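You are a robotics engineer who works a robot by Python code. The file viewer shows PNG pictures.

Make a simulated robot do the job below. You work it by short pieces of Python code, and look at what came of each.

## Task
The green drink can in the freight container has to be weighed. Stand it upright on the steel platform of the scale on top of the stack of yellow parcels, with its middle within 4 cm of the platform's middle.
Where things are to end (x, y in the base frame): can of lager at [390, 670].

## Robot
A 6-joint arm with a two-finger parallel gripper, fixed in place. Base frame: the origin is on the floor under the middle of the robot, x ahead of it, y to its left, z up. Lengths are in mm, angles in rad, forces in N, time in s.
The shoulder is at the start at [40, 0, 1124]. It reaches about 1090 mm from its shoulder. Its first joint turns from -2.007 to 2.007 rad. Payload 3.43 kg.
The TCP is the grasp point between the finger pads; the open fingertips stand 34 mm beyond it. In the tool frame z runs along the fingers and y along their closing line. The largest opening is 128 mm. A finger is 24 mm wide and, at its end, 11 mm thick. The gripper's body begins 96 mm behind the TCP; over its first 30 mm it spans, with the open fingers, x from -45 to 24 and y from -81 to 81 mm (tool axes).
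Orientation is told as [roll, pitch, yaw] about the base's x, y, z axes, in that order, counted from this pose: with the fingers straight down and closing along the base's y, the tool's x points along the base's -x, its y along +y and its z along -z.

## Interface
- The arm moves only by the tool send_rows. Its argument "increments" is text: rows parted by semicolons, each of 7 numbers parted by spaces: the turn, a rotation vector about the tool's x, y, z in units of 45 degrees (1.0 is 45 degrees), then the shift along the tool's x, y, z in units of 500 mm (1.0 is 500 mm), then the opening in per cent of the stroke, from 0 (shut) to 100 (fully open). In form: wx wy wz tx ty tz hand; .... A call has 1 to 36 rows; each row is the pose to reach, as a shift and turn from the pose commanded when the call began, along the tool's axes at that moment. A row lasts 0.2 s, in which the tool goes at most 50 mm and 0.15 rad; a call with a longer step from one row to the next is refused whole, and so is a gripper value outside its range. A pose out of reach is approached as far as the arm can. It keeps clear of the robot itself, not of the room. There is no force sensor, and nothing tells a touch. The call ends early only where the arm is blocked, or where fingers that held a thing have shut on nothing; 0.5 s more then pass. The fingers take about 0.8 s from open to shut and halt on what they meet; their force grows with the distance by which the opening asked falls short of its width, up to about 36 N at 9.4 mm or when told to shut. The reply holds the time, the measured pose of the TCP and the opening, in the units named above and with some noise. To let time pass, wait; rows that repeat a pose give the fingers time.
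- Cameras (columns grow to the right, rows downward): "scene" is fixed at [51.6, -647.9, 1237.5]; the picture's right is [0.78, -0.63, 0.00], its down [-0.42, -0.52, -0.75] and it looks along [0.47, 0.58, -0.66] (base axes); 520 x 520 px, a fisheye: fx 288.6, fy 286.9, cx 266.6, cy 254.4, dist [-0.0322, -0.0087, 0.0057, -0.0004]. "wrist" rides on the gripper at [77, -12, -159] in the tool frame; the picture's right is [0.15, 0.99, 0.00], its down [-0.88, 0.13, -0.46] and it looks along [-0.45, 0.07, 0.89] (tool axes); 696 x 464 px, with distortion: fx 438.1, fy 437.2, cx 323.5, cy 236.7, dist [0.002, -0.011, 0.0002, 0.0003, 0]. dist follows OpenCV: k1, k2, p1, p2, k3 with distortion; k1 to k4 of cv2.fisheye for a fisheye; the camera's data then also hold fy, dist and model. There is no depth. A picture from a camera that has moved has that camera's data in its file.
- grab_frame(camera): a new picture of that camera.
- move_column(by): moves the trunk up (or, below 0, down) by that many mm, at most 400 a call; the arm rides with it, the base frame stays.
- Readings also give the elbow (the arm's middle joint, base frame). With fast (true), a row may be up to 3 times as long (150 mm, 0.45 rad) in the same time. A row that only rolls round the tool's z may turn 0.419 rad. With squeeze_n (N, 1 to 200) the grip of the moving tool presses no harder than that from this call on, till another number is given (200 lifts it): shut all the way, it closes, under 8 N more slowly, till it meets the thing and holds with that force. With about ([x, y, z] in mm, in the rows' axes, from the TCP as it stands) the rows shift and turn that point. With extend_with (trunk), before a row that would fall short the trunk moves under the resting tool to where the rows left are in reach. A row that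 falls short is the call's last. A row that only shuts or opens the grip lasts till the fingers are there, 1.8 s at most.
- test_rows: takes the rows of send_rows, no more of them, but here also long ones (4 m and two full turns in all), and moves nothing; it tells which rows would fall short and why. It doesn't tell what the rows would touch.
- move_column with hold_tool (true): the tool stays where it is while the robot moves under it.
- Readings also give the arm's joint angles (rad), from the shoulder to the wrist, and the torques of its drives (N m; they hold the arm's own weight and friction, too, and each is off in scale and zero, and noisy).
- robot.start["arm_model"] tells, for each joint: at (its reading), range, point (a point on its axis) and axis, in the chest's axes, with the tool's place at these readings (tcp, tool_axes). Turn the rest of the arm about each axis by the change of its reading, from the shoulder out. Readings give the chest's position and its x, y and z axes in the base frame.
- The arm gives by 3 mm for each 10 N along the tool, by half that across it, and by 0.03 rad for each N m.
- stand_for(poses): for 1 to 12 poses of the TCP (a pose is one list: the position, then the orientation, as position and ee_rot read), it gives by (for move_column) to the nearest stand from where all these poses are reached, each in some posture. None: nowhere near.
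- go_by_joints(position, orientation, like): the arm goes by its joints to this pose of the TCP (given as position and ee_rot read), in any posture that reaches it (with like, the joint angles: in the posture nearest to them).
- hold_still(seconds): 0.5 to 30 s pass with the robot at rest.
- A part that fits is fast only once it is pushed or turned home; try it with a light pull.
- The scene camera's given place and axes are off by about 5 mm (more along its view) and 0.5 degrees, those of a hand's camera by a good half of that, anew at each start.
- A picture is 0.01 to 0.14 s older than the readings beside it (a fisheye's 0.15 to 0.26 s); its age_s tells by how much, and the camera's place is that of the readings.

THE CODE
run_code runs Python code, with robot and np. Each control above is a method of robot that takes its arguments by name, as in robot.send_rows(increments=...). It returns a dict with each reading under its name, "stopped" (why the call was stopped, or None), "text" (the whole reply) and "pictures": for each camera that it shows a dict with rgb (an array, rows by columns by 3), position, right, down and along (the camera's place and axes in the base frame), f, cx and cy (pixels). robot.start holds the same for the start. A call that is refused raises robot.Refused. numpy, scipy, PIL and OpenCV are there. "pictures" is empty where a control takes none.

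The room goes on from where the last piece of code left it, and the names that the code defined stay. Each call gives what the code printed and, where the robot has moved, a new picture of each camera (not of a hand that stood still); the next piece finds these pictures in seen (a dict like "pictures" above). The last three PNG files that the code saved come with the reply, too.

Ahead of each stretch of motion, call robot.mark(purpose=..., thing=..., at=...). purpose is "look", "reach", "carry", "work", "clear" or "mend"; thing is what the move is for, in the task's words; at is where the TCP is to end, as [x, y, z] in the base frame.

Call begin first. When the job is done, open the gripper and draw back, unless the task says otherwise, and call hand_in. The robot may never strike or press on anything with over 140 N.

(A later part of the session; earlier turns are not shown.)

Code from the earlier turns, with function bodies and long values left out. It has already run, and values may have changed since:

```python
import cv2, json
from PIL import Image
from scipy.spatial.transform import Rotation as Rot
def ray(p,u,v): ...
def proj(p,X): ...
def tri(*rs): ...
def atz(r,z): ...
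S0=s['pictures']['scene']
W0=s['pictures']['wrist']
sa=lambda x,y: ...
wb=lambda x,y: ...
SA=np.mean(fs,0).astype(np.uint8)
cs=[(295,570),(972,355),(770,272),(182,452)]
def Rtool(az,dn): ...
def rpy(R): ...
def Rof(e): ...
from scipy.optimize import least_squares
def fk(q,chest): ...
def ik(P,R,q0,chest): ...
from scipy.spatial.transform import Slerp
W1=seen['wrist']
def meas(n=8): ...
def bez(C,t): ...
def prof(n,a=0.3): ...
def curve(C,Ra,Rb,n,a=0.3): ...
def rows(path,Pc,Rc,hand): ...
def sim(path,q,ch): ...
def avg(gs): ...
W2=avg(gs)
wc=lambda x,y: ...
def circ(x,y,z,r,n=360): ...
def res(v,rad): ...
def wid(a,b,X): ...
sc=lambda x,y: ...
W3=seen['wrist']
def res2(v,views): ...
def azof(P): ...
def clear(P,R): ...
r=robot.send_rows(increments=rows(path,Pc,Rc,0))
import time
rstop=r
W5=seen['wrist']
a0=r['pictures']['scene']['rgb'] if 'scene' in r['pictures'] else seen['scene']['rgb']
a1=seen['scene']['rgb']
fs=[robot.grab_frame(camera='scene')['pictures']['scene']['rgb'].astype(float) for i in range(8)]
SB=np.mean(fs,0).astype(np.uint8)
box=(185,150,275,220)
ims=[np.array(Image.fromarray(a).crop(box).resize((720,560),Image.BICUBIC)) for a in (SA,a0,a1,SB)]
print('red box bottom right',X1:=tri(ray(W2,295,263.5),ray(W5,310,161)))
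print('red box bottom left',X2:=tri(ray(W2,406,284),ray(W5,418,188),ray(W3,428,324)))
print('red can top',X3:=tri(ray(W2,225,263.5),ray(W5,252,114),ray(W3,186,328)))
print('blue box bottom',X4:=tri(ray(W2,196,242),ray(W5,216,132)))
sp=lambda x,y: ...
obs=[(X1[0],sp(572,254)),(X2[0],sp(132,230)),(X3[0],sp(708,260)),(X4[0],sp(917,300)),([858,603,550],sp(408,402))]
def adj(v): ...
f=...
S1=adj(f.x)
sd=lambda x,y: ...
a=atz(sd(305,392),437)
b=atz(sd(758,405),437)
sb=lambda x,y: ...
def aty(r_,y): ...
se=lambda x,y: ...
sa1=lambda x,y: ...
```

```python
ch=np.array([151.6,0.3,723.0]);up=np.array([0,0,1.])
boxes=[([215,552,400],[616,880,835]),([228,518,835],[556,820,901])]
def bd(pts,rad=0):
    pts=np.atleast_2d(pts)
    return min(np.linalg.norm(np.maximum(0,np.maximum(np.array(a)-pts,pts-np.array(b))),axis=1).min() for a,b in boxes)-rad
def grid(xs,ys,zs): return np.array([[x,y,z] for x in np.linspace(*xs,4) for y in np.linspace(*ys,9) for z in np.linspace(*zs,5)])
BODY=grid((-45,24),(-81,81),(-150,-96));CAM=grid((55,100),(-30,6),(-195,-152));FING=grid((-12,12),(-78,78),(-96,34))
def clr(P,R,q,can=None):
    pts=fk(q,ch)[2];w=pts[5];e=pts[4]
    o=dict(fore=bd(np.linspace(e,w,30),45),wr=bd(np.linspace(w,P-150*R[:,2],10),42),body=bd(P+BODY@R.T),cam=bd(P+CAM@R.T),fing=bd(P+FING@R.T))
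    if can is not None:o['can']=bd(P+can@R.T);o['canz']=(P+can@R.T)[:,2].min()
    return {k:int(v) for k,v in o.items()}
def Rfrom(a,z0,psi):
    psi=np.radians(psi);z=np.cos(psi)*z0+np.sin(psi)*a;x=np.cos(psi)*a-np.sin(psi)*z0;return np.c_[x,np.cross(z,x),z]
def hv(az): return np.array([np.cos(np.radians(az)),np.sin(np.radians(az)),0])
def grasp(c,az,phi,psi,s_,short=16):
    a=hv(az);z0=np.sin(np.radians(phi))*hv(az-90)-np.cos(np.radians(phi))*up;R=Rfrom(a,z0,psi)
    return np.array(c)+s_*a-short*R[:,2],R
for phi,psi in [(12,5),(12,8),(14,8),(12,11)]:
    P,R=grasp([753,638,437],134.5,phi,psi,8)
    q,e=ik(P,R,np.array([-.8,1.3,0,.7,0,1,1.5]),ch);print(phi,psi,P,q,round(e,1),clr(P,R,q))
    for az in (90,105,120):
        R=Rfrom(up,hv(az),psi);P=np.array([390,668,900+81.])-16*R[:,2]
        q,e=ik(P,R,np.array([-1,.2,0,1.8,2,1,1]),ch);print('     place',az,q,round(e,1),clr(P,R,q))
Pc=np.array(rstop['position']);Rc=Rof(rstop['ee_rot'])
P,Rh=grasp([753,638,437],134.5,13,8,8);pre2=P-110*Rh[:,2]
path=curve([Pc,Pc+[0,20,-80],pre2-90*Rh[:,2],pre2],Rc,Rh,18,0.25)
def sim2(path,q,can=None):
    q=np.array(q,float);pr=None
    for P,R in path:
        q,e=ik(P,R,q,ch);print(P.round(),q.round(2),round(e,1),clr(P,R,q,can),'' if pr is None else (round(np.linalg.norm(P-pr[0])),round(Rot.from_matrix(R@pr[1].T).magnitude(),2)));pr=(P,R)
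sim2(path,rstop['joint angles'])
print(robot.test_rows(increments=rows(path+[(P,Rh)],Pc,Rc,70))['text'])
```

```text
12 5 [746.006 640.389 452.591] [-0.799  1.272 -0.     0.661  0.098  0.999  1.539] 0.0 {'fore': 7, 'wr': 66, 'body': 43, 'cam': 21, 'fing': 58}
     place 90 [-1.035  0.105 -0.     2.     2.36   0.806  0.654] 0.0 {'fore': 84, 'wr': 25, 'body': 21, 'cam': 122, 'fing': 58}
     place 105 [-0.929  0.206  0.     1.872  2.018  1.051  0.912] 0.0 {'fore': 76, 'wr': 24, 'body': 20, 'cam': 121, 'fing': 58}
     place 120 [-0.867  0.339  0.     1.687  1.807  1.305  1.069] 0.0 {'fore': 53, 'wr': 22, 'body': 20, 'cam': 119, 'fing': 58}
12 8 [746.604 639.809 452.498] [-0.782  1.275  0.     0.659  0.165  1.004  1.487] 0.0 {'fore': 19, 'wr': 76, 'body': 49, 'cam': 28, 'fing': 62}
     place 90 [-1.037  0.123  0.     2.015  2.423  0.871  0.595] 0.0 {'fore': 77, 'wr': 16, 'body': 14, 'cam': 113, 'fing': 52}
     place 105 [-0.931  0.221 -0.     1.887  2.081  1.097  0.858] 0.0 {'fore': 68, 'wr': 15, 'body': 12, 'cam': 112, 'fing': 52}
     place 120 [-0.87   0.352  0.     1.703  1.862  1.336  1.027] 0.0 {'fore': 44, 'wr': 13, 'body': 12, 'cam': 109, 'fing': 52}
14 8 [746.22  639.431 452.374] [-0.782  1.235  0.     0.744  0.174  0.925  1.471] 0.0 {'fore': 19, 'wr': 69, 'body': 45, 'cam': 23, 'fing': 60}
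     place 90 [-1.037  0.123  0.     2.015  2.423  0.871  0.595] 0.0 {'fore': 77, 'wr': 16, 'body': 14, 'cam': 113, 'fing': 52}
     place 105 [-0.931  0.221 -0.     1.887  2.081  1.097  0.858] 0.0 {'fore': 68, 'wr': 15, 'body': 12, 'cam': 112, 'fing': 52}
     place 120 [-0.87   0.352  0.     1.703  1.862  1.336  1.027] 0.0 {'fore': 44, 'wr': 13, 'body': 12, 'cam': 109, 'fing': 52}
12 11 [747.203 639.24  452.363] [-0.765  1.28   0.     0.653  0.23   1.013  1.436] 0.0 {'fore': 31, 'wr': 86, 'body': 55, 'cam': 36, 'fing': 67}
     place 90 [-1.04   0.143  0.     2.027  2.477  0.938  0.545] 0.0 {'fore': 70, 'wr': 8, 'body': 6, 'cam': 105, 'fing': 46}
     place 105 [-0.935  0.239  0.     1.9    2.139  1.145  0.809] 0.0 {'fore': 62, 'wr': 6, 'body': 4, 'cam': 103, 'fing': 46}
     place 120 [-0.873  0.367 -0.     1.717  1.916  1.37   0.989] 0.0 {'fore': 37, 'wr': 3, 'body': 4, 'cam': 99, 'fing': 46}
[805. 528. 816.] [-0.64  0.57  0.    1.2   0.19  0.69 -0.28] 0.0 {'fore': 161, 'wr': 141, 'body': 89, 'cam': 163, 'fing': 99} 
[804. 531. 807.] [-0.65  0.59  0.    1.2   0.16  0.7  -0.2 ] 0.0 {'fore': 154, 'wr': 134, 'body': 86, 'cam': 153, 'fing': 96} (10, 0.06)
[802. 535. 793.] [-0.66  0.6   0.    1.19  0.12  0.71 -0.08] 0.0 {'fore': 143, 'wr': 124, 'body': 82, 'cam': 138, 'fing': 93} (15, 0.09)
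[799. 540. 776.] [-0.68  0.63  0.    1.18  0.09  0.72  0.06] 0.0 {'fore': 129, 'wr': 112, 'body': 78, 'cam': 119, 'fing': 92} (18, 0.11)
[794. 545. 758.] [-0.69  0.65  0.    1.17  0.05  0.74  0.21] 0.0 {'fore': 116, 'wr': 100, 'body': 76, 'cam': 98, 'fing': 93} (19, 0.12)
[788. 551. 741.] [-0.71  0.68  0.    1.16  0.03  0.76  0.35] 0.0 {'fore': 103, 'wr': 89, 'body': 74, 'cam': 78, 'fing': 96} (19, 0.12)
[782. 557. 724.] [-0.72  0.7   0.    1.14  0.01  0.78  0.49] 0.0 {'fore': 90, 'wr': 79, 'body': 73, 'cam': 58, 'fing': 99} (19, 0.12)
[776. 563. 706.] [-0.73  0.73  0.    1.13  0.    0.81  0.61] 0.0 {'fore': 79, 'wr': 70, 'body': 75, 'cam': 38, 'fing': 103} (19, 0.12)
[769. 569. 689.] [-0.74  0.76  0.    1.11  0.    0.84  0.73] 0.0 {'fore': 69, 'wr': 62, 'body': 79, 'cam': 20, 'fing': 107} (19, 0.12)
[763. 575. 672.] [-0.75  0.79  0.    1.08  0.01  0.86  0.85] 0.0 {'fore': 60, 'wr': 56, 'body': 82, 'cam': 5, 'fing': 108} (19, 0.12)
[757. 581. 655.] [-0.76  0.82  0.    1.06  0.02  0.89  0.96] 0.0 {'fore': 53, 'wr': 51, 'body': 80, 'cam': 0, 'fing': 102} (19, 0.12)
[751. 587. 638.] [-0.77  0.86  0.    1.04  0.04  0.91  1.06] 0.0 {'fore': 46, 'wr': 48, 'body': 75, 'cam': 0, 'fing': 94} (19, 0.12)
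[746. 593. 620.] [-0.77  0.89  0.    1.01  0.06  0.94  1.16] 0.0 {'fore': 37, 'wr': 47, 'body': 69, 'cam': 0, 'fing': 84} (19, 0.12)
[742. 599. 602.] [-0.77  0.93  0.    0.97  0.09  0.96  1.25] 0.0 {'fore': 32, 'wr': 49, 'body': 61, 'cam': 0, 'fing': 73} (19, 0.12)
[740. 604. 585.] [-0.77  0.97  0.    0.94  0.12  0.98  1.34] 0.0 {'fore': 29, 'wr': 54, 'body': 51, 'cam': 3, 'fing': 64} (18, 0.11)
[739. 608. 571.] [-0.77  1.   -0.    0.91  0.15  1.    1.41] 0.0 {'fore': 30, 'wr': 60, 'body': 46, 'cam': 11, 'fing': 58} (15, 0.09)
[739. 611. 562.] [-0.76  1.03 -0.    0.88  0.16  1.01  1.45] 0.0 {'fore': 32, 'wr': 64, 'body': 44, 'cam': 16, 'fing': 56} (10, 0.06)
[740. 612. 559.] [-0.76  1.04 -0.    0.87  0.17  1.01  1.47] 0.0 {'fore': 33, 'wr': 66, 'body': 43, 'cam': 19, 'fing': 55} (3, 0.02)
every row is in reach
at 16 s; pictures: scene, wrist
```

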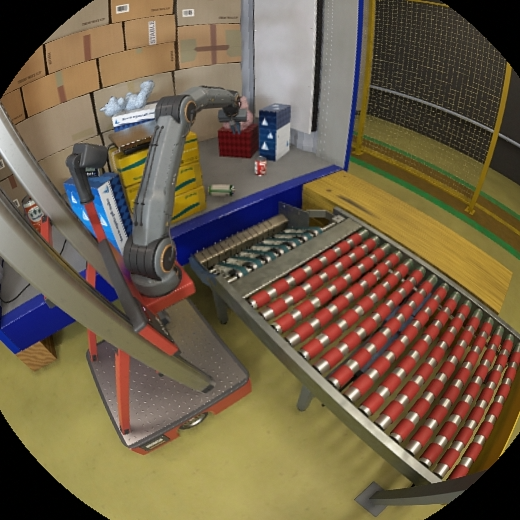

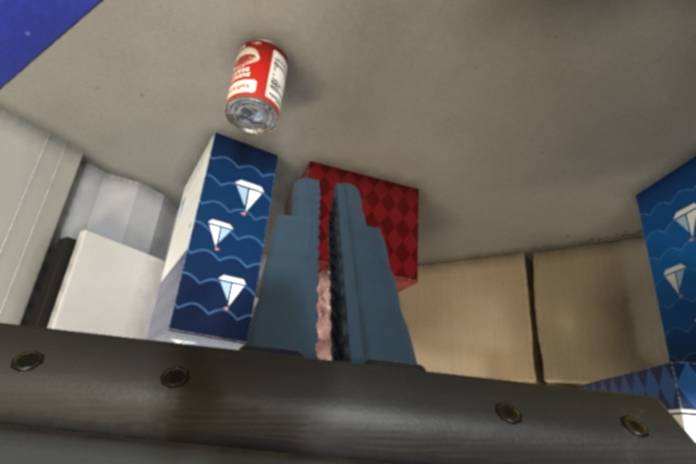

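```python
SC=np.mean([robot.grab_frame(camera='scene')['pictures']['scene']['rgb'].astype(float) for i in range(8)],0)
print('change at can',np.abs(SC-SB)[178:202,203:240].max())
P,Rh=grasp([753,638,437],134.5,12.5,11,20);pre2=P-110*Rh[:,2]-15*hv(134.5)+10*hv(44.5)
path=curve([Pc,Pc+[15,50,-70],pre2+[35,0,70],pre2],Rc,Rh,17,0.22)
sim2(path+[(P,Rh)],rstop['joint angles'])
hs=np.minimum(75,20+np.arange(len(path))*8)
print(robot.test_rows(increments=rows(path+[(P,Rh)],Pc,Rc,70))['text'])
```

```text
change at can 2.0
[805. 530. 816.] [-0.65  0.58  0.    1.19  0.18  0.7  -0.27] 0.0 {'fore': 160, 'wr': 141, 'body': 89, 'cam': 162, 'fing': 99} 
[807. 536. 806.] [-0.66  0.6   0.    1.16  0.15  0.72 -0.17] 0.0 {'fore': 152, 'wr': 134, 'body': 88, 'cam': 149, 'fing': 99} (12, 0.07)
[808. 545. 791.] [-0.67  0.64  0.    1.12  0.11  0.75 -0.03] 0.0 {'fore': 140, 'wr': 124, 'body': 88, 'cam': 129, 'fing': 101} (17, 0.1)
[809. 554. 774.] [-0.68  0.69  0.    1.08  0.08  0.78  0.12] 0.0 {'fore': 127, 'wr': 115, 'body': 90, 'cam': 106, 'fing': 105} (20, 0.12)
[808. 563. 756.] [-0.7   0.73  0.    1.03  0.05  0.82  0.26] 0.0 {'fore': 115, 'wr': 107, 'body': 93, 'cam': 85, 'fing': 111} (20, 0.12)
[806. 571. 738.] [-0.71  0.78  0.    0.98  0.04  0.86  0.39] 0.0 {'fore': 103, 'wr': 101, 'body': 97, 'cam': 67, 'fing': 119} (20, 0.12)
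[804. 578. 719.] [-0.72  0.82  0.    0.94  0.03  0.9   0.52] 0.0 {'fore': 93, 'wr': 96, 'body': 101, 'cam': 51, 'fing': 127} (20, 0.12)
[801. 585. 700.] [-0.73  0.86  0.    0.9   0.04  0.94  0.64] 0.0 {'fore': 83, 'wr': 93, 'body': 108, 'cam': 38, 'fing': 135} (20, 0.12)
[797. 591. 682.] [-0.73  0.9   0.    0.85  0.04  0.98  0.76] 0.0 {'fore': 75, 'wr': 90, 'body': 117, 'cam': 32, 'fing': 143} (20, 0.12)
[792. 596. 663.] [-0.73  0.94  0.    0.82  0.06  1.01  0.87] 0.0 {'fore': 70, 'wr': 88, 'body': 116, 'cam': 33, 'fing': 138} (20, 0.12)
[787. 601. 644.] [-0.74  0.98  0.    0.78  0.08  1.04  0.97] 0.0 {'fore': 66, 'wr': 87, 'body': 111, 'cam': 30, 'fing': 130} (20, 0.12)
[781. 605. 625.] [-0.74  1.02  0.    0.76  0.1   1.07  1.08] 0.0 {'fore': 60, 'wr': 87, 'body': 103, 'cam': 31, 'fing': 118} (20, 0.12)
[775. 608. 606.] [-0.74  1.05  0.    0.74  0.13  1.08  1.18] 0.0 {'fore': 54, 'wr': 87, 'body': 92, 'cam': 33, 'fing': 106} (20, 0.12)
[768. 611. 588.] [-0.74  1.07  0.    0.74  0.16  1.09  1.27] 0.0 {'fore': 51, 'wr': 89, 'body': 81, 'cam': 36, 'fing': 94} (20, 0.12)
[761. 612. 572.] [-0.74  1.09  0.    0.75  0.2   1.09  1.35] 0.0 {'fore': 51, 'wr': 91, 'body': 72, 'cam': 39, 'fing': 83} (17, 0.1)
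[756. 613. 561.] [-0.74  1.09  0.    0.76  0.22  1.08  1.4 ] 0.0 {'fore': 52, 'wr': 92, 'body': 65, 'cam': 41, 'fing': 76} (12, 0.07)
[754. 613. 558.] [-0.74  1.1   0.    0.76  0.23  1.08  1.42] 0.0 {'fore': 52, 'wr': 92, 'body': 63, 'cam': 42, 'fing': 74} (4, 0.03)
[739. 648. 452.] [-0.78  1.27  0.    0.68  0.23  0.99  1.45] 0.0 {'fore': 20, 'wr': 76, 'body': 46, 'cam': 26, 'fing': 58} (112, 0.0)
every row is in reach
at 16 s; pictures: scene, wrist
```

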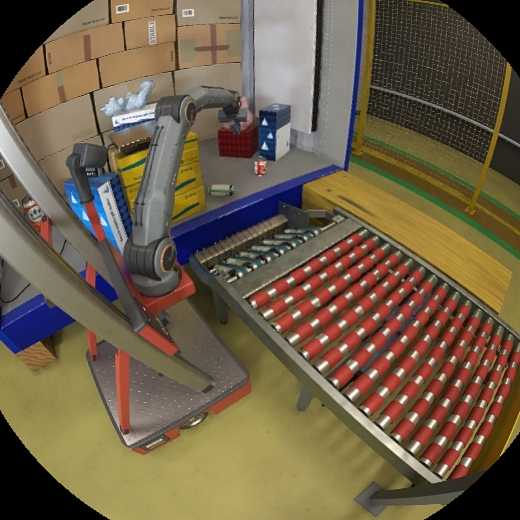

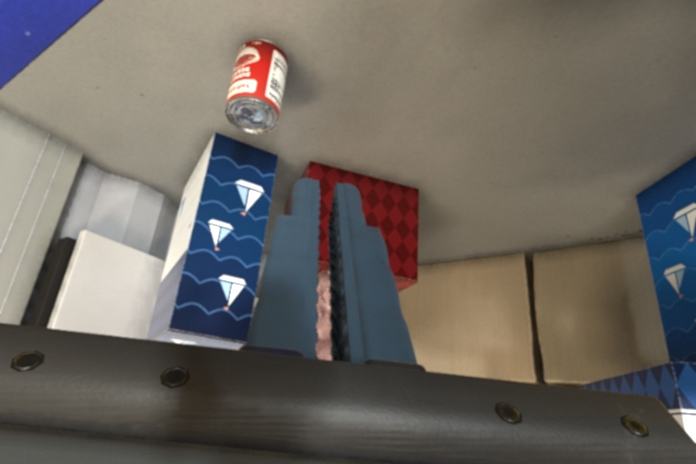

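```python
hs=np.minimum(72,22+np.arange(len(path))*8)
robot.mark(purpose="mend",thing="green drink can",at=pre2.round().tolist())
r=robot.send_rows(increments=rows(path,Pc,Rc,hs),squeeze_n=200);print(r['text'],pre2,rpy(Rh));Pc=pre2.copy();Rc=Rh.copy()
```

```text
time_s: 20.2
position: [754.1, 613.3, 558.0]
ee_rot: [0.221, 0.185, -0.751]
finger_gap: 93.1
joint angles: [-0.737, 1.098, 0.0, 0.761, 0.225, 1.084, 1.421]
joint torques: [0.14, -39.11, -0.9, -10.99, 0.22, -0.37, -0.07]
elbow: [441.4, 263.2, 877.4]
joints allow a turn about the tool's z of: [1.571, -4.363]
trunk travel left (down, up): [-239.0, 551.0]
chest position: [151.5, 0.3, 723.1]
chest axes: [[1.0, 0.0, -0.0001], [0.0, 1.0, -0.0001], [0.0001, 0.0001, 1.0]] [754.385 612.664 557.753] [ 0.222  0.187 -0.752]
at 20 s; pictures: scene, wrist
```

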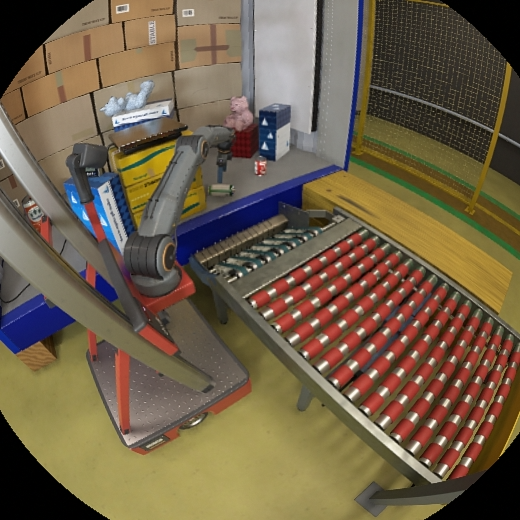

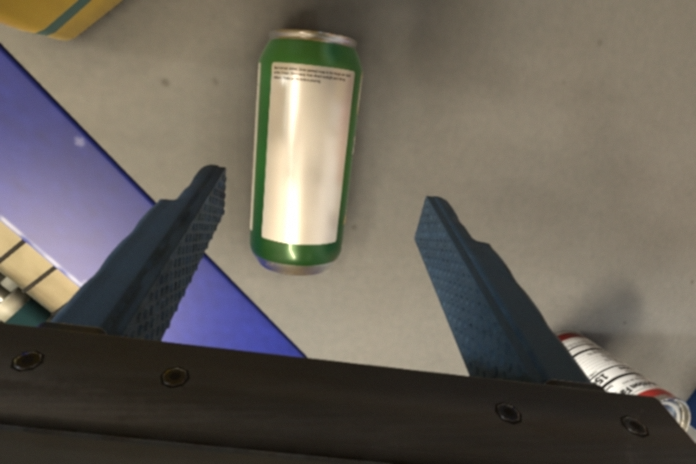

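```python
W6=seen['wrist'];r6=r
sideL=[(258,68),(255.5,130),(253,190),(250.5,235)];sideR=[(363,72),(355,135),(347,200),(342,240)]
def canring(c,az,t,rad,n=400):
    a=hv(az);nn=hv(az-90);th=np.linspace(0,2*np.pi,n);return np.array(c)+t*a+rad*(np.outer(np.cos(th),nn)+np.outer(np.sin(th),up))
def res3(v,zfix=None):
    c=np.array(v[:3]);az=v[3];a=hv(az);o=[]
    for p in sideL+sideR:
        oo,d=ray(W6,*p);n=np.cross(d,a);n/=np.linalg.norm(n);o.append(abs(n@(c-oo))-33)
    for p in [(272,31),(310,30),(354,40)]: o.append(np.min(np.linalg.norm(proj(W6,canring(c,az,73,29,3000))-p,axis=1))*.6)
    for p in [(280,273),(298,275),(315,273)]: o.append(np.min(np.linalg.norm(proj(W6,canring(c,az,-73,26,3000)[:1500])-p,axis=1))*.6)
    if zfix: o.append(5*(c[2]-zfix))
    return o
for zf in (None,437):
    f=least_squares(res3,[753,638,437,134.5],args=(zf,));print(f.x,np.round(f.fun,1))
cc=f.x[:3];caz=f.x[3]
print('stack foot corner',atz(ray(W6,70,41),404),atz(ray(W6,122,0),404))
im=cv2.resize(W6['rgb'],None,fx=3,fy=3,interpolation=cv2.INTER_CUBIC)
for t,rad in[(73,29),(53,33),(0,33),(-65,33),(-73,26)]:
    for p in proj(W6,canring(cc,caz,t,rad,80)[:40]): cv2.circle(im,tuple(((p+.5)*3).astype(int)),1,(255,0,0),-1)
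Image.fromarray(im[:900,600:1300]).save('a.png')
for phi,psi,s_ in [(12,8,10),(12,10,15),(12,11,20),(11,12,24)]:
    P,R=grasp(cc,caz,phi,psi,s_)
    q,e=ik(P,R,np.array(r['joint angles']),ch);print(phi,psi,s_,P,q,round(e,1),clr(P,R,q),'tip z',(P+grid((-12,12),(-56,56),(30,34))@R.T)[:,2].min())
    R=Rfrom(up,hv(100),psi);P=np.array([390,660,900+73.+s_])-16*R[:,2]
    q,e=ik(P,R,np.array([-1,.2,0,1.8,2,1,1]),ch);print('     place',q,round(e,1),clr(P,R,q))
```

```text
[753.393 633.54  442.676 137.535] [-1.1 -1.5 -1.9 -1.7 -1.  -1.4 -1.8 -2.1  0.9  4.3  0.8  1.3  1.2  0.5]
[755.862 632.901 437.02  137.55 ] [-0.5 -0.9 -1.2 -1.1 -0.3 -0.8 -1.1 -1.4  2.   1.1  2.   1.3  1.2  0.6  0.1]
stack foot corner [617.5 564.5 404. ] [618. 605. 404.]
12 8 10 [747.903 635.717 452.518] [-0.774  1.274 -0.     0.66   0.178  1.013  1.42 ] 0.0 {'fore': 25, 'wr': 80, 'body': 54, 'cam': 30, 'fing': 67} tip z 406.3076216439059
     place [-0.952  0.168  0.     1.953  2.17   1.024  0.791] 0.0 {'fore': 81, 'wr': 20, 'body': 14, 'cam': 116, 'fing': 54}
12 10 15 [744.633 638.733 452.432] [-0.769  1.279 -0.     0.653  0.22   1.021  1.394] 0.0 {'fore': 28, 'wr': 84, 'body': 55, 'cam': 31, 'fing': 67} tip z 405.99909898625333
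     place [-0.954  0.175 -0.     1.955  2.204  1.053  0.767] 0.0 {'fore': 78, 'wr': 19, 'body': 13, 'cam': 115, 'fing': 55}
12 11 20 [741.154 641.93  452.382] [-0.769  1.281  0.     0.652  0.24   1.024  1.384] 0.0 {'fore': 28, 'wr': 83, 'body': 53, 'cam': 30, 'fing': 64} tip z 405.85366843101536
     place [-0.956  0.175  0.     1.953  2.219  1.064  0.76 ] 0.0 {'fore': 78, 'wr': 21, 'body': 16, 'cam': 117, 'fing': 58}
11 12 24 [738.593 644.652 452.382] [-0.769  1.307  0.     0.6    0.252  1.07   1.386] 0.0 {'fore': 28, 'wr': 84, 'body': 53, 'cam': 32, 'fing': 60} tip z 406.60199049847597
     place [-0.957  0.177 -0.     1.952  2.234  1.076  0.752] 0.0 {'fore': 77, 'wr': 22, 'body': 17, 'cam': 118, 'fing': 60}
at 20 s; pictures: a.png
```

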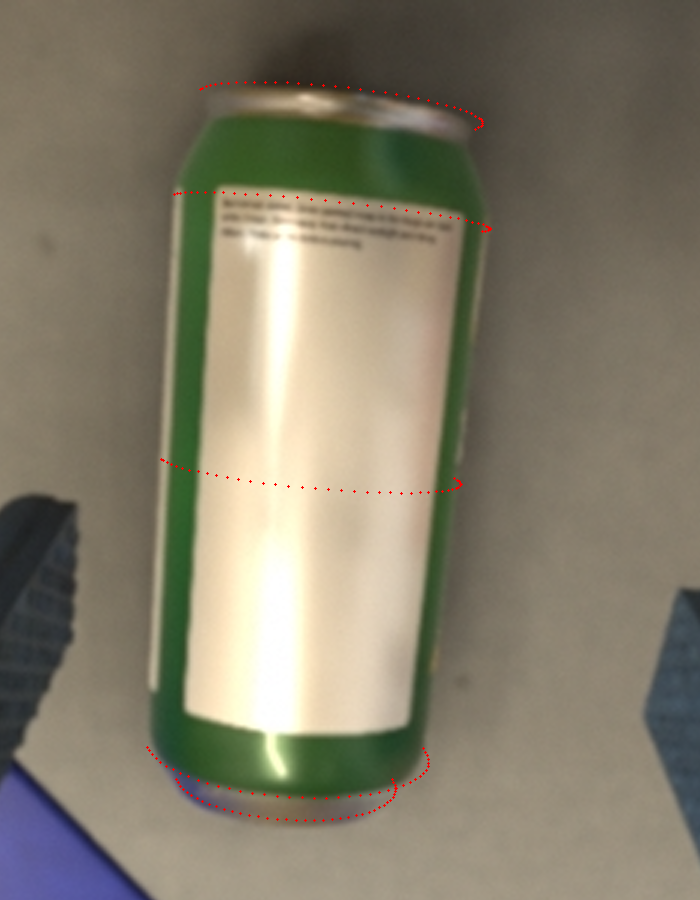

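```python
PSI=9;SS=16
G3,Rh2=grasp(cc,caz,12,PSI,SS,short=16.5)
path=curve([Pc,G3-55*Rh2[:,2],G3],Rc,Rh2,7,0.4)
sim2(path,r['joint angles'])
t=robot.test_rows(increments=rows(path,Pc,Rc,68))['text'];print(t);assert 'every row' in t
robot.mark(purpose="mend",thing="green drink can",at=G3.round().tolist())
r=robot.send_rows(increments=rows(path,Pc,Rc,67));print(r['text'],G3,rpy(Rh2));Pc=G3.copy();Rc=Rh2.copy()
```

```text
[753. 614. 552.] [-0.74  1.1   0.    0.77  0.23  1.07  1.42] 0.0 {'fore': 50, 'wr': 90, 'body': 62, 'cam': 40, 'fing': 73} 
[750. 618. 537.] [-0.74  1.12  0.    0.77  0.22  1.06  1.42] 0.0 {'fore': 45, 'wr': 87, 'body': 58, 'cam': 37, 'fing': 70} (16, 0.01)
[747. 623. 516.] [-0.75  1.15  0.    0.76  0.22  1.04  1.41] 0.0 {'fore': 39, 'wr': 83, 'body': 55, 'cam': 33, 'fing': 67} (21, 0.01)
[745. 628. 495.] [-0.76  1.18  0.    0.74  0.21  1.02  1.41] 0.0 {'fore': 33, 'wr': 81, 'body': 53, 'cam': 30, 'fing': 65} (22, 0.01)
[744. 634. 474.] [-0.77  1.22  0.    0.71  0.21  1.01  1.41] 0.0 {'fore': 28, 'wr': 80, 'body': 52, 'cam': 28, 'fing': 64} (21, 0.01)
[744. 638. 459.] [-0.77  1.26  0.    0.68  0.2   1.01  1.41] 0.0 {'fore': 25, 'wr': 79, 'body': 52, 'cam': 28, 'fing': 64} (16, 0.01)
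[744. 639. 453.] [-0.78  1.27  0.    0.66  0.2   1.02  1.41] 0.0 {'fore': 23, 'wr': 79, 'body': 52, 'cam': 28, 'fing': 64} (6, 0.0)
every row is in reach
time_s: 22.0
position: [743.1, 639.2, 453.5]
ee_rot: [0.211, 0.154, -0.709]
finger_gap: 85.9
joint angles: [-0.775, 1.276, 0.0, 0.658, 0.201, 1.016, 1.412]
joint torques: [-0.08, -41.21, -0.93, -10.99, 0.32, -0.41, -0.07]
elbow: [448.5, 293.0, 807.7]
joints allow a turn about the tool's z of: [1.571, -4.363]
trunk travel left (down, up): [-239.0, 551.0]
chest position: [151.6, 0.3, 723.1]
chest axes: [[1.0, 0.0, -0.0001], [0.0, 1.0, -0.0002], [0.0001, 0.0002, 1.0]] [743.674 639.458 452.96 ] [ 0.212  0.154 -0.708]
at 22 s; pictures: scene, wrist
```

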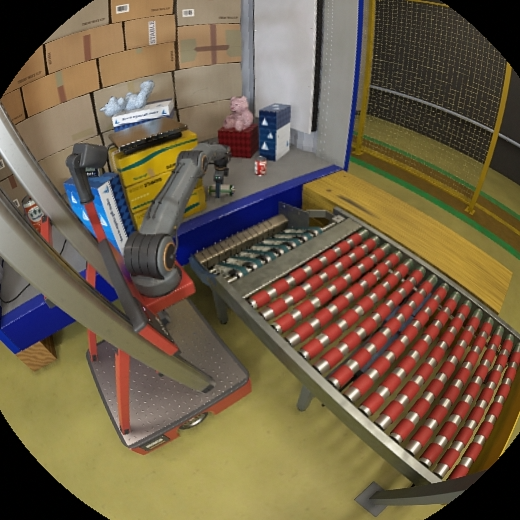

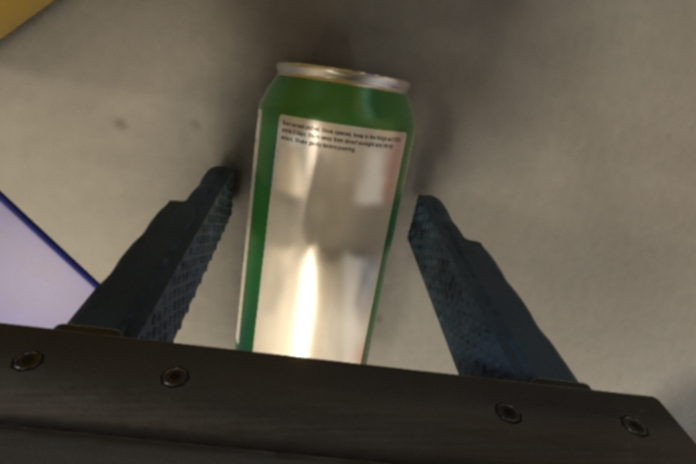

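```python
W7=seen['wrist'];r7=r
print('floor spots',tri(ray(W6,150,80),ray(W7,120,123)),tri(ray(W6,600,43),ray(W7,0,0))[0]*0)
print('label',tri(ray(W6,272,62),ray(W7,279,114)),tri(ray(W6,354,71),ray(W7,406,132)))
sl=[(258,110),(250,190),(243,270),(236,345)];sr=[(414,130),(398,205),(382,280),(366,355)]
def res4(v):
    c=cc+v[0]*hv(caz-90)+v[1]*up;a=hv(v[2]);o=[]
    for W,ps in((W6,sideL+sideR),(W7,sl+sr)):
      for p in ps:
        oo,d=ray(W,*p);n=np.cross(d,a);n/=np.linalg.norm(n);o.append(abs(n@(c-oo))-v[3])
    return o
f=least_squares(res4,[0,0,caz,33]);print(f.x,f.fun.round(1))
c=cc+f.x[0]*hv(caz-90)+f.x[1]*up;print(Rc.T@(c-Pc))
```

```text
floor spots (array([661.1, 584. , 361.8]), [3.5, 3.5]) [0. 0. 0.]
label (array([698.3, 651.7, 439.6]), [0.3, 0.3]) (array([731.8, 688.5, 449.1]), [0.3, 0.3])
[  2.854 -14.51  137.459  33.915] [ 0.1 -0.4 -0.8 -0.7  0.6  0.1 -0.2 -0.4  0.7  0.8  0.3  0.1  0.3  0.1 -0.1 -0.4]
[-18.116  -0.225  28.601]
at 22 s; pictures: none, as the robot has not moved
```

```python
def res5(v):
    c=cc+v[0]*hv(caz-90)+v[1]*up+v[4]*hv(caz);az=v[2];a=hv(az);o=list(res4(v[:4]));hl=v[5];rt=v[6]
    for W,ps in((W6,[(272,31),(310,30),(354,40)]),(W7,[(277,64),(300,63),(345,68),(390,77),(411,84)])):
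        for p in ps:o.append(np.min(np.linalg.norm(proj(W,canring(c,az,hl,rt,3000))-p,axis=1))*.5)
    for p in [(280,273),(298,275),(315,273)]: o.append(np.min(np.linalg.norm(proj(W6,canring(c,az,-hl,25,3000)[:1500])-p,axis=1))*.5)
    o.append(2*(v[3]-33.3))
    return o
f=least_squares(res5,[2,-12,caz,33.3,0,75,28]);print(f.x,f.fun.round(1))
c=cc+f.x[0]*hv(caz-90)+f.x[1]*up+f.x[4]*hv(caz);print(c,Rc.T@(c-Pc));cc2=c
G4,_=grasp(cc2,caz,12,PSI,15,short=15);print(G4,Rc.T@(G4-Pc))
sim2([(G4,Rc)],r['joint angles']);print('tip z',(G4+grid((-12,12),(-52,52),(30,34))@Rc.T)[:,2].min(),'floor',c[2]-f.x[3])
```

```text
[  1.851 -10.37  137.487  33.317  -2.193  76.832  28.174] [ 0.  -0.4 -0.8 -0.7  0.8  0.4  0.1 -0.2  0.7  0.7  0.3  0.1  0.1 -0.1 -0.4 -0.7  1.   0.9  1.   0.7  0.1  0.4  0.   0.5  0.2  0.1  0.3  0. ]
[758.73  632.787 426.65 ] [-19.616  -0.345  24.053]
[747.314 639.055 441.141] [-4.801 -0.345 11.399]
[747. 639. 441.] [-0.77  1.3   0.    0.63  0.2   1.02  1.41] 0.0 {'fore': 26, 'wr': 83, 'body': 56, 'cam': 31, 'fing': 68} 
tip z 395.6459288878427 floor 393.33204883721044
at 22 s; pictures: none, as the robot has not moved
```

```python
G4=Pc+Rc@np.array([-3,0,10.])
path=[(Pc+(G4-Pc)*u,Rc) for u in (0.6,1,1)]
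robot.mark(purpose="mend",thing="green drink can",at=G4.round().tolist())
r=robot.send_rows(increments=rows(path,Pc,Rc,[64,60,0]),squeeze_n=200);print(r['text'],G4);Pc=G4.copy()
```

```text
time_s: 24.0
position: [746.8, 641.2, 445.7]
ee_rot: [0.213, 0.154, -0.709]
finger_gap: 65.3
joint angles: [-0.775, 1.3, 0.0, 0.632, 0.199, 1.019, 1.412]
joint torques: [-0.12, -40.31, -0.95, -10.66, 0.22, -0.49, -0.05]
elbow: [447.0, 287.1, 797.7]
joints allow a turn about the tool's z of: [1.571, -4.363]
trunk travel left (down, up): [-239.0, 551.0]
chest position: [151.5, 0.3, 723.1]
chest axes: [[1.0, 0.0, -0.0001], [0.0, 1.0, -0.0001], [0.0001, 0.0001, 1.0]] [746.158 640.102 442.84 ]
at 24 s; pictures: scene, wrist
```

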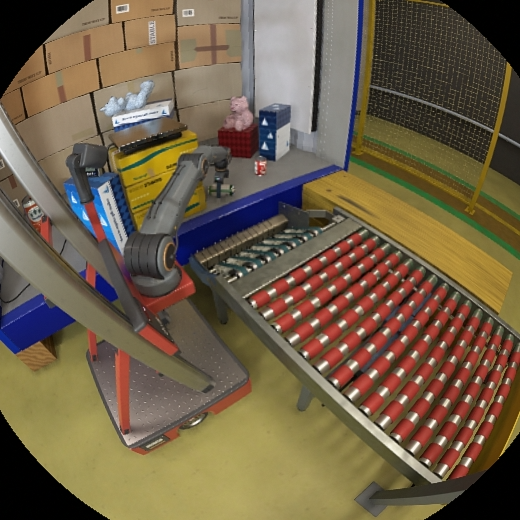

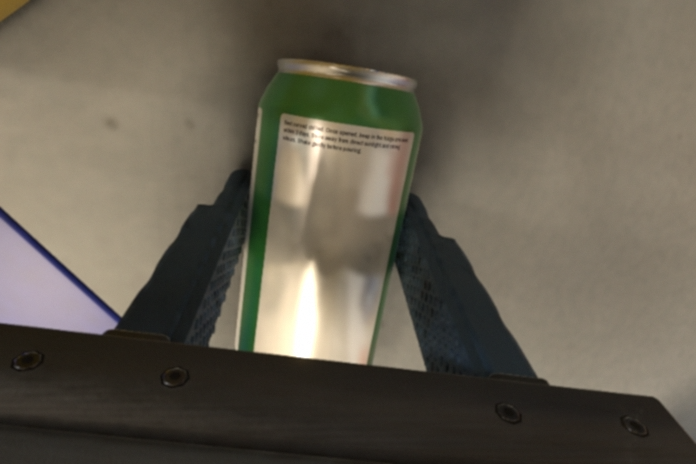

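```python
W8=seen['wrist'];r8=r
L1=np.array([757,622,515.])
path=curve([Pc,Pc+[0,-3,35],L1],Rc,Rc,6,0.45)
sim2(path,r['joint angles'])
robot.mark(purpose="mend",thing="green drink can",at=L1.round().tolist())
r=robot.send_rows(increments=rows(path,Pc,Rc,0));print(r['text']);Pc=L1.copy()
```

```text
[746. 640. 448.] [-0.77  1.29 -0.    0.64  0.2   1.02  1.41] 0.0 {'fore': 25, 'wr': 82, 'body': 55, 'cam': 30, 'fing': 67} 
[747. 638. 462.] [-0.77  1.27 -0.    0.65  0.2   1.03  1.41] 0.0 {'fore': 27, 'wr': 83, 'body': 55, 'cam': 31, 'fing': 68} (14, 0.0)
[749. 634. 480.] [-0.77  1.24 -0.    0.67  0.2   1.05  1.41] 0.0 {'fore': 30, 'wr': 85, 'body': 58, 'cam': 33, 'fing': 70} (18, 0.0)
[752. 629. 497.] [-0.76  1.21 -0.    0.68  0.2   1.06  1.4 ] 0.0 {'fore': 36, 'wr': 88, 'body': 61, 'cam': 37, 'fing': 73} (18, 0.0)
[756. 624. 510.] [-0.75  1.19 -0.    0.68  0.2   1.08  1.4 ] 0.0 {'fore': 41, 'wr': 91, 'body': 65, 'cam': 40, 'fing': 76} (14, 0.0)
[757. 622. 515.] [-0.75  1.19 -0.    0.68  0.2   1.08  1.4 ] 0.0 {'fore': 43, 'wr': 93, 'body': 66, 'cam': 41, 'fing': 78} (5, 0.0)
time_s: 25.7
position: [757.7, 622.2, 515.1]
ee_rot: [0.211, 0.156, -0.709]
finger_gap: 65.3
joint angles: [-0.749, 1.187, 0.0, 0.684, 0.199, 1.082, 1.396]
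joint torques: [-0.35, -43.97, -0.85, -13.09, 0.47, -0.64, -0.1]
elbow: [446.1, 276.8, 841.7]
joints allow a turn about the tool's z of: [1.571, -4.363]
trunk travel left (down, up): [-239.0, 551.0]
chest position: [151.7, 0.4, 723.0]
chest axes: [[1.0, 0.0, -0.0003], [0.0, 1.0, -0.0003], [0.0003, 0.0003, 1.0]]
at 26 s; pictures: scene, wrist
```

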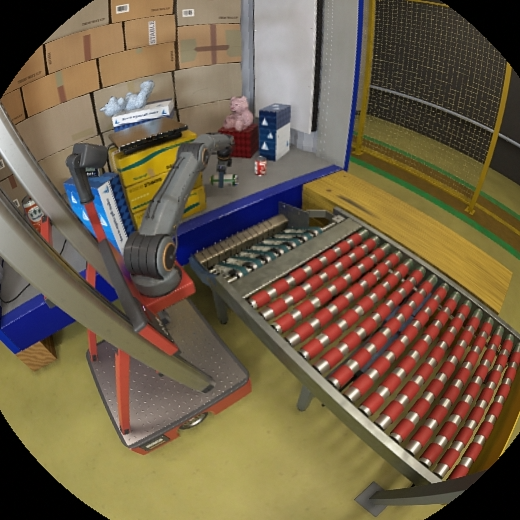

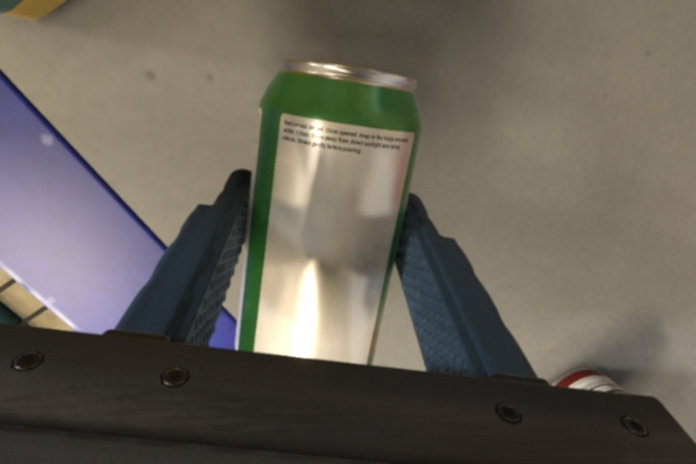

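```python
W9=seen['wrist']
at=np.array([np.cos(np.radians(PSI)),0,np.sin(np.radians(PSI))]);ct=np.array([-16.6,-0.3,15.5]);bt=ct-76.5*at
nt=np.cross(at,[0,1,0]);th=np.linspace(0,2*np.pi,16)
CAN=np.vstack([ct+t*at+33.3*(np.outer(np.cos(th),nt)+np.outer(np.sin(th),[0,1,0])) for t in np.linspace(-76.5,76.5,7)])
Rp=Rfrom(up,hv(105),PSI)
B=np.array([392,662,945.]);A2=B-Rp@bt;print(A2)
C=[Pc,Pc+[35,-10,130],[770,590,900],[720,560,1170],[470,630,1100],A2]
n=30;us=prof(n,0.2);sl_=Slerp([0,1],Rot.from_matrix([Rc,Rp]))
def sm(x): x=np.clip(x,0,1);return x*x*(3-2*x)
path=[(P,sl_(sm((u-0.0)/0.8)).as_matrix()) for (P,_),u in zip(curve(C,Rc,Rp,n,0.2),us)]
sim2(path,r['joint angles'],CAN)
print(robot.test_rows(increments=rows(path+[(A2-[0,0,55],Rp)],Pc,Rc,0))['text'])
```

```text
[ 396.924  644.782 1035.471]
[758. 622. 519.] [-0.75  1.19 -0.    0.67  0.2   1.09  1.4 ] 0.0 {'fore': 43, 'wr': 94, 'body': 67, 'cam': 42, 'fing': 79, 'can': 75, 'canz': 468} 
[761. 621. 531.] [-0.74  1.18 -0.    0.65  0.2   1.12  1.4 ] 0.0 {'fore': 46, 'wr': 97, 'body': 70, 'cam': 45, 'fing': 82, 'can': 78, 'canz': 480} (12, 0.0)
[764. 619. 550.] [-0.74  1.17 -0.    0.63  0.21  1.15  1.4 ] 0.0 {'fore': 51, 'wr': 102, 'body': 75, 'cam': 50, 'fing': 86, 'can': 82, 'canz': 498} (20, 0.01)
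[768. 617. 575.] [-0.72  1.16 -0.    0.6   0.23  1.2   1.4 ] 0.0 {'fore': 60, 'wr': 108, 'body': 79, 'cam': 56, 'fing': 90, 'can': 85, 'canz': 521} (26, 0.03)
[770. 615. 605.] [-0.71  1.14 -0.    0.57  0.27  1.24  1.39] 0.0 {'fore': 73, 'wr': 114, 'body': 83, 'cam': 63, 'fing': 91, 'can': 87, 'canz': 547} (30, 0.04)
[771. 612. 637.] [-0.69  1.12 -0.    0.54  0.33  1.29  1.39] 0.0 {'fore': 93, 'wr': 120, 'body': 87, 'cam': 70, 'fing': 90, 'can': 87, 'canz': 574} (32, 0.06)
[771. 610. 669.] [-0.67  1.1  -0.    0.52  0.41  1.33  1.39] 0.0 {'fore': 112, 'wr': 126, 'body': 91, 'cam': 77, 'fing': 87, 'can': 87, 'canz': 600} (32, 0.08)
[769. 607. 701.] [-0.64  1.08 -0.    0.51  0.5   1.37  1.39] 0.0 {'fore': 129, 'wr': 131, 'body': 94, 'cam': 91, 'fing': 83, 'can': 86, 'canz': 625} (32, 0.09)
[767. 604. 733.] [-0.62  1.05 -0.    0.52  0.59  1.39  1.4 ] 0.0 {'fore': 147, 'wr': 137, 'body': 96, 'cam': 113, 'fing': 77, 'can': 84, 'canz': 651} (32, 0.1)
[763. 602. 765.] [-0.59  1.02 -0.    0.54  0.7   1.4   1.4 ] 0.0 {'fore': 166, 'wr': 146, 'body': 98, 'cam': 138, 'fing': 71, 'can': 80, 'canz': 676} (32, 0.11)
[758. 600. 797.] [-0.57  0.98 -0.    0.58  0.81  1.41  1.4 ] 0.0 {'fore': 183, 'wr': 155, 'body': 102, 'cam': 163, 'fing': 63, 'can': 76, 'canz': 703} (32, 0.11)
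[751. 598. 828.] [-0.55  0.94 -0.    0.64  0.92  1.41  1.4 ] 0.0 {'fore': 198, 'wr': 164, 'body': 111, 'cam': 183, 'fing': 54, 'can': 72, 'canz': 730} (32, 0.12)
[743. 596. 859.] [-0.53  0.89 -0.    0.71  1.04  1.4   1.39] 0.0 {'fore': 212, 'wr': 171, 'body': 123, 'cam': 201, 'fing': 44, 'can': 80, 'canz': 758} (32, 0.12)
[734. 595. 890.] [-0.52  0.84 -0.    0.79  1.16  1.39  1.39] 0.0 {'fore': 222, 'wr': 176, 'body': 129, 'cam': 209, 'fing': 44, 'can': 89, 'canz': 787} (32, 0.12)
[723. 594. 920.] [-0.52  0.78 -0.    0.87  1.27  1.38  1.37] 0.0 {'fore': 228, 'wr': 180, 'body': 128, 'cam': 214, 'fing': 58, 'can': 88, 'canz': 816} (32, 0.11)
[709. 593. 950.] [-0.52  0.73 -0.    0.96  1.38  1.37  1.36] 0.0 {'fore': 231, 'wr': 183, 'body': 126, 'cam': 218, 'fing': 74, 'can': 79, 'canz': 846} (32, 0.11)
[693. 593. 978.] [-0.52  0.67 -0.    1.05  1.48  1.35  1.35] 0.0 {'fore': 230, 'wr': 174, 'body': 112, 'cam': 220, 'fing': 75, 'can': 71, 'canz': 876} (32, 0.1)
[ 674.  594. 1004.] [-0.54  0.61 -0.    1.13  1.57  1.34  1.33] 0.0 {'fore': 224, 'wr': 165, 'body': 100, 'cam': 221, 'fing': 90, 'can': 78, 'canz': 904} (32, 0.09)
[ 653.  596. 1027.] [-0.56  0.55 -0.    1.22  1.65  1.32  1.31] 0.0 {'fore': 215, 'wr': 154, 'body': 95, 'cam': 220, 'fing': 112, 'can': 72, 'canz': 931} (32, 0.08)
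[ 628.  599. 1048.] [-0.58  0.49 -0.    1.3   1.73  1.3   1.29] 0.0 {'fore': 201, 'wr': 143, 'body': 97, 'cam': 219, 'fing': 127, 'can': 65, 'canz': 953} (32, 0.06)
[ 600.  603. 1064.] [-0.61  0.43 -0.    1.38  1.78  1.27  1.27] 0.0 {'fore': 185, 'wr': 134, 'body': 106, 'cam': 218, 'fing': 139, 'can': 71, 'canz': 971} (32, 0.04)
[ 570.  608. 1074.] [-0.65  0.37 -0.    1.45  1.83  1.24  1.25] 0.0 {'fore': 171, 'wr': 126, 'body': 113, 'cam': 218, 'fing': 147, 'can': 82, 'canz': 983} (32, 0.03)
[ 539.  613. 1080.] [-0.69  0.32 -0.    1.52  1.85  1.21  1.22] 0.0 {'fore': 160, 'wr': 121, 'body': 116, 'cam': 218, 'fing': 151, 'can': 88, 'canz': 989} (32, 0.01)
[ 507.  620. 1079.] [-0.74  0.27 -0.    1.58  1.87  1.17  1.19] 0.0 {'fore': 151, 'wr': 118, 'body': 113, 'cam': 214, 'fing': 151, 'can': 87, 'canz': 988} (32, 0.0)
[ 477.  627. 1074.] [-0.78  0.23 -0.    1.65  1.9   1.14  1.15] 0.0 {'fore': 142, 'wr': 111, 'body': 106, 'cam': 208, 'fing': 146, 'can': 82, 'canz': 983} (32, 0.0)
[ 449.  633. 1066.] [-0.83  0.2  -0.    1.71  1.94  1.11  1.1 ] 0.0 {'fore': 131, 'wr': 101, 'body': 96, 'cam': 198, 'fing': 137, 'can': 74, 'canz': 975} (30, 0.0)
[ 426.  638. 1055.] [-0.87  0.18 -0.    1.76  1.98  1.08  1.05] 0.0 {'fore': 120, 'wr': 90, 'body': 86, 'cam': 187, 'fing': 127, 'can': 63, 'canz': 964} (25, 0.0)
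[ 410.  642. 1045.] [-0.9   0.17 -0.    1.79  2.01  1.07  1.01] 0.0 {'fore': 111, 'wr': 80, 'body': 76, 'cam': 177, 'fing': 117, 'can': 53, 'canz': 954} (20, 0.0)
[ 400.  644. 1038.] [-0.91  0.17 -0.    1.82  2.03  1.06  0.98] 0.0 {'fore': 104, 'wr': 72, 'body': 69, 'cam': 169, 'fing': 110, 'can': 46, 'canz': 947} (12, 0.0)
[ 397.  645. 1035.] [-0.92  0.17 -0.    1.83  2.03  1.06  0.97] 0.0 {'fore': 102, 'wr': 70, 'body': 66, 'cam': 166, 'fing': 107, 'can': 44, 'canz': 945} (4, 0.0)
every row is in reach
at 26 s; pictures: scene, wrist
```

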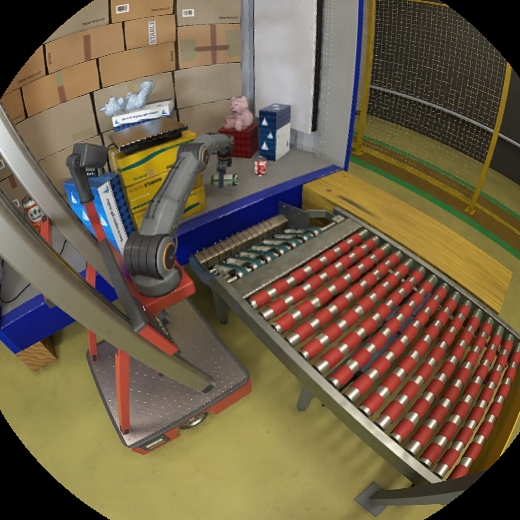

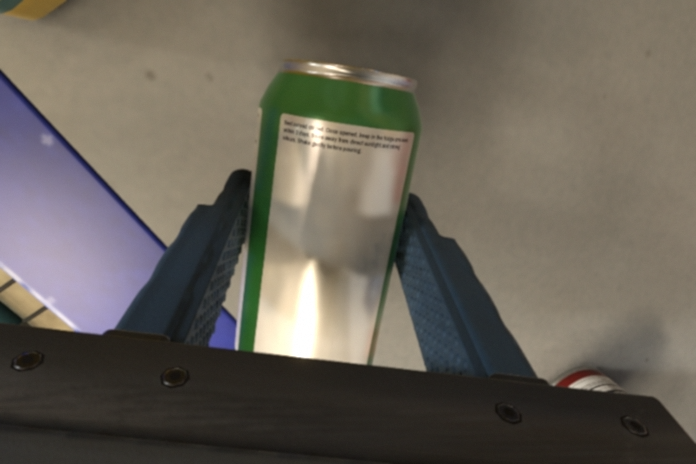

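```python
robot.mark(purpose="carry",thing="green drink can",at=A2.round().tolist())
r=robot.send_rows(increments=rows(path,Pc,Rc,0));print(r['text'],A2,rpy(Rp));Pc=A2.copy();Rc=Rp.copy()
```

```text
time_s: 32.1
position: [396.5, 643.6, 1037.7]
ee_rot: [3.132, 1.414, 1.827]
finger_gap: 65.3
joint angles: [-0.918, 0.166, 0.0, 1.824, 2.028, 1.066, 0.977]
joint torques: [0.02, -21.62, -1.0, -14.18, 1.82, 1.23, -0.03]
elbow: [219.2, 85.9, 1130.9]
joints allow a turn about the tool's z of: [1.92, -3.84]
trunk travel left (down, up): [-239.0, 551.0]
chest position: [151.6, 0.3, 723.1]
chest axes: [[1.0, 0.0, -0.0001], [0.0, 1.0, -0.0002], [0.0001, 0.0002, 1.0]] [ 396.924  644.782 1035.471] [3.142 1.414 1.833]
at 32 s; pictures: scene, wrist
```

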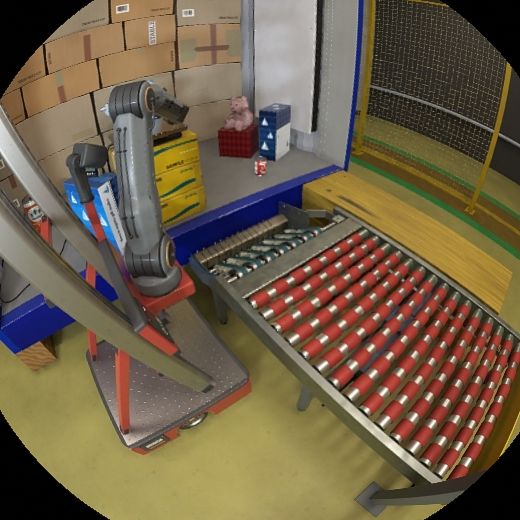

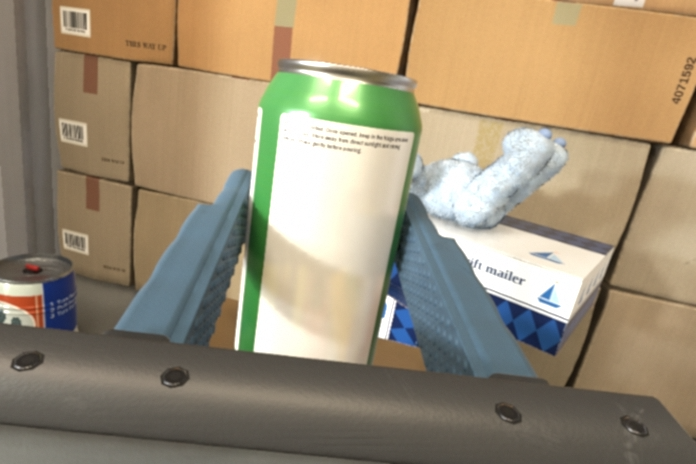

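```python
W10=seen['wrist'];r10=r
print(W10['position'],Pc+Rc@np.array([77,-12,-159]),fk(np.array(r['joint angles']),ch)[0])
for z in (885,890,895,900,905):
    print(z,'far',[atz(ray(W10,*p),z)[:2] for p in [(230,299),(385,341),(418,347)]],'near',[atz(wb(*p),z)[:2] for p in [(820,748),(1000,415),(1180,105)]],'right',[atz(wb(*p),z)[:2] for p in [(870,810),(1180,848)]])
print('mailer corner',tri(sb(778,157),ray(W10,590,277)),tri(sb(800,243),ray(W10,569,321)))
SD=np.mean([robot.grab_frame(camera='scene')['pictures']['scene']['rgb'].astype(float) for i in range(6)],0).astype(np.uint8)
Image.fromarray(SD).crop((120,80,220,160)).resize((1200,960),Image.BICUBIC).save('a.png')
Image.fromarray(W10['rgb']).crop((180,220,640,400)).resize((1380,540),Image.BICUBIC).save('b.png')
```

```text
[ 431.   477.7 1087.3] [ 429.096  478.35  1086.65 ] [ 396.322  644.744 1036.198]
885 far [array([277.8, 840.2]), array([431.9, 835.4]), array([461.6, 839.6])] near [array([543.6, 534.3]), array([434. , 533.6]), array([348.8, 536.4])] right [array([563.3, 559. ]), array([564. , 658.7])]
890 far [array([281.5, 831.2]), array([431.9, 826.6]), array([460.9, 830.7])] near [array([540.2, 529.7]), array([431.9, 529. ]), array([347.9, 531.8])] right [array([559.6, 554.1]), array([560.4, 652.6])]
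895 far [array([285.3, 822.3]), array([431.9, 817.7]), array([460.1, 821.7])] near [array([536.9, 525.1]), array([429.9, 524.4]), array([346.9, 527.2])] right [array([556. , 549.2]), array([556.8, 646.4])]
900 far [array([289.1, 813.3]), array([431.9, 808.9]), array([459.3, 812.8])] near [array([533.5, 520.5]), array([427.9, 519.8]), array([346. , 522.5])] right [array([552.4, 544.3]), array([553.1, 640.3])]
905 far [array([292.9, 804.4]), array([431.9, 800.1]), array([458.6, 803.8])] near [array([530.1, 515.9]), array([425.9, 515.2]), array([345. , 517.9])] right [array([548.7, 539.4]), array([549.5, 634.1])]
mailer corner (array([ 673.7, 1091.7,  908.2]), [3.4, 3.4]) (array([ 666.1, 1069.1,  850.4]), [3.7, 3.7])
at 32 s; pictures: a.png, b.png
```

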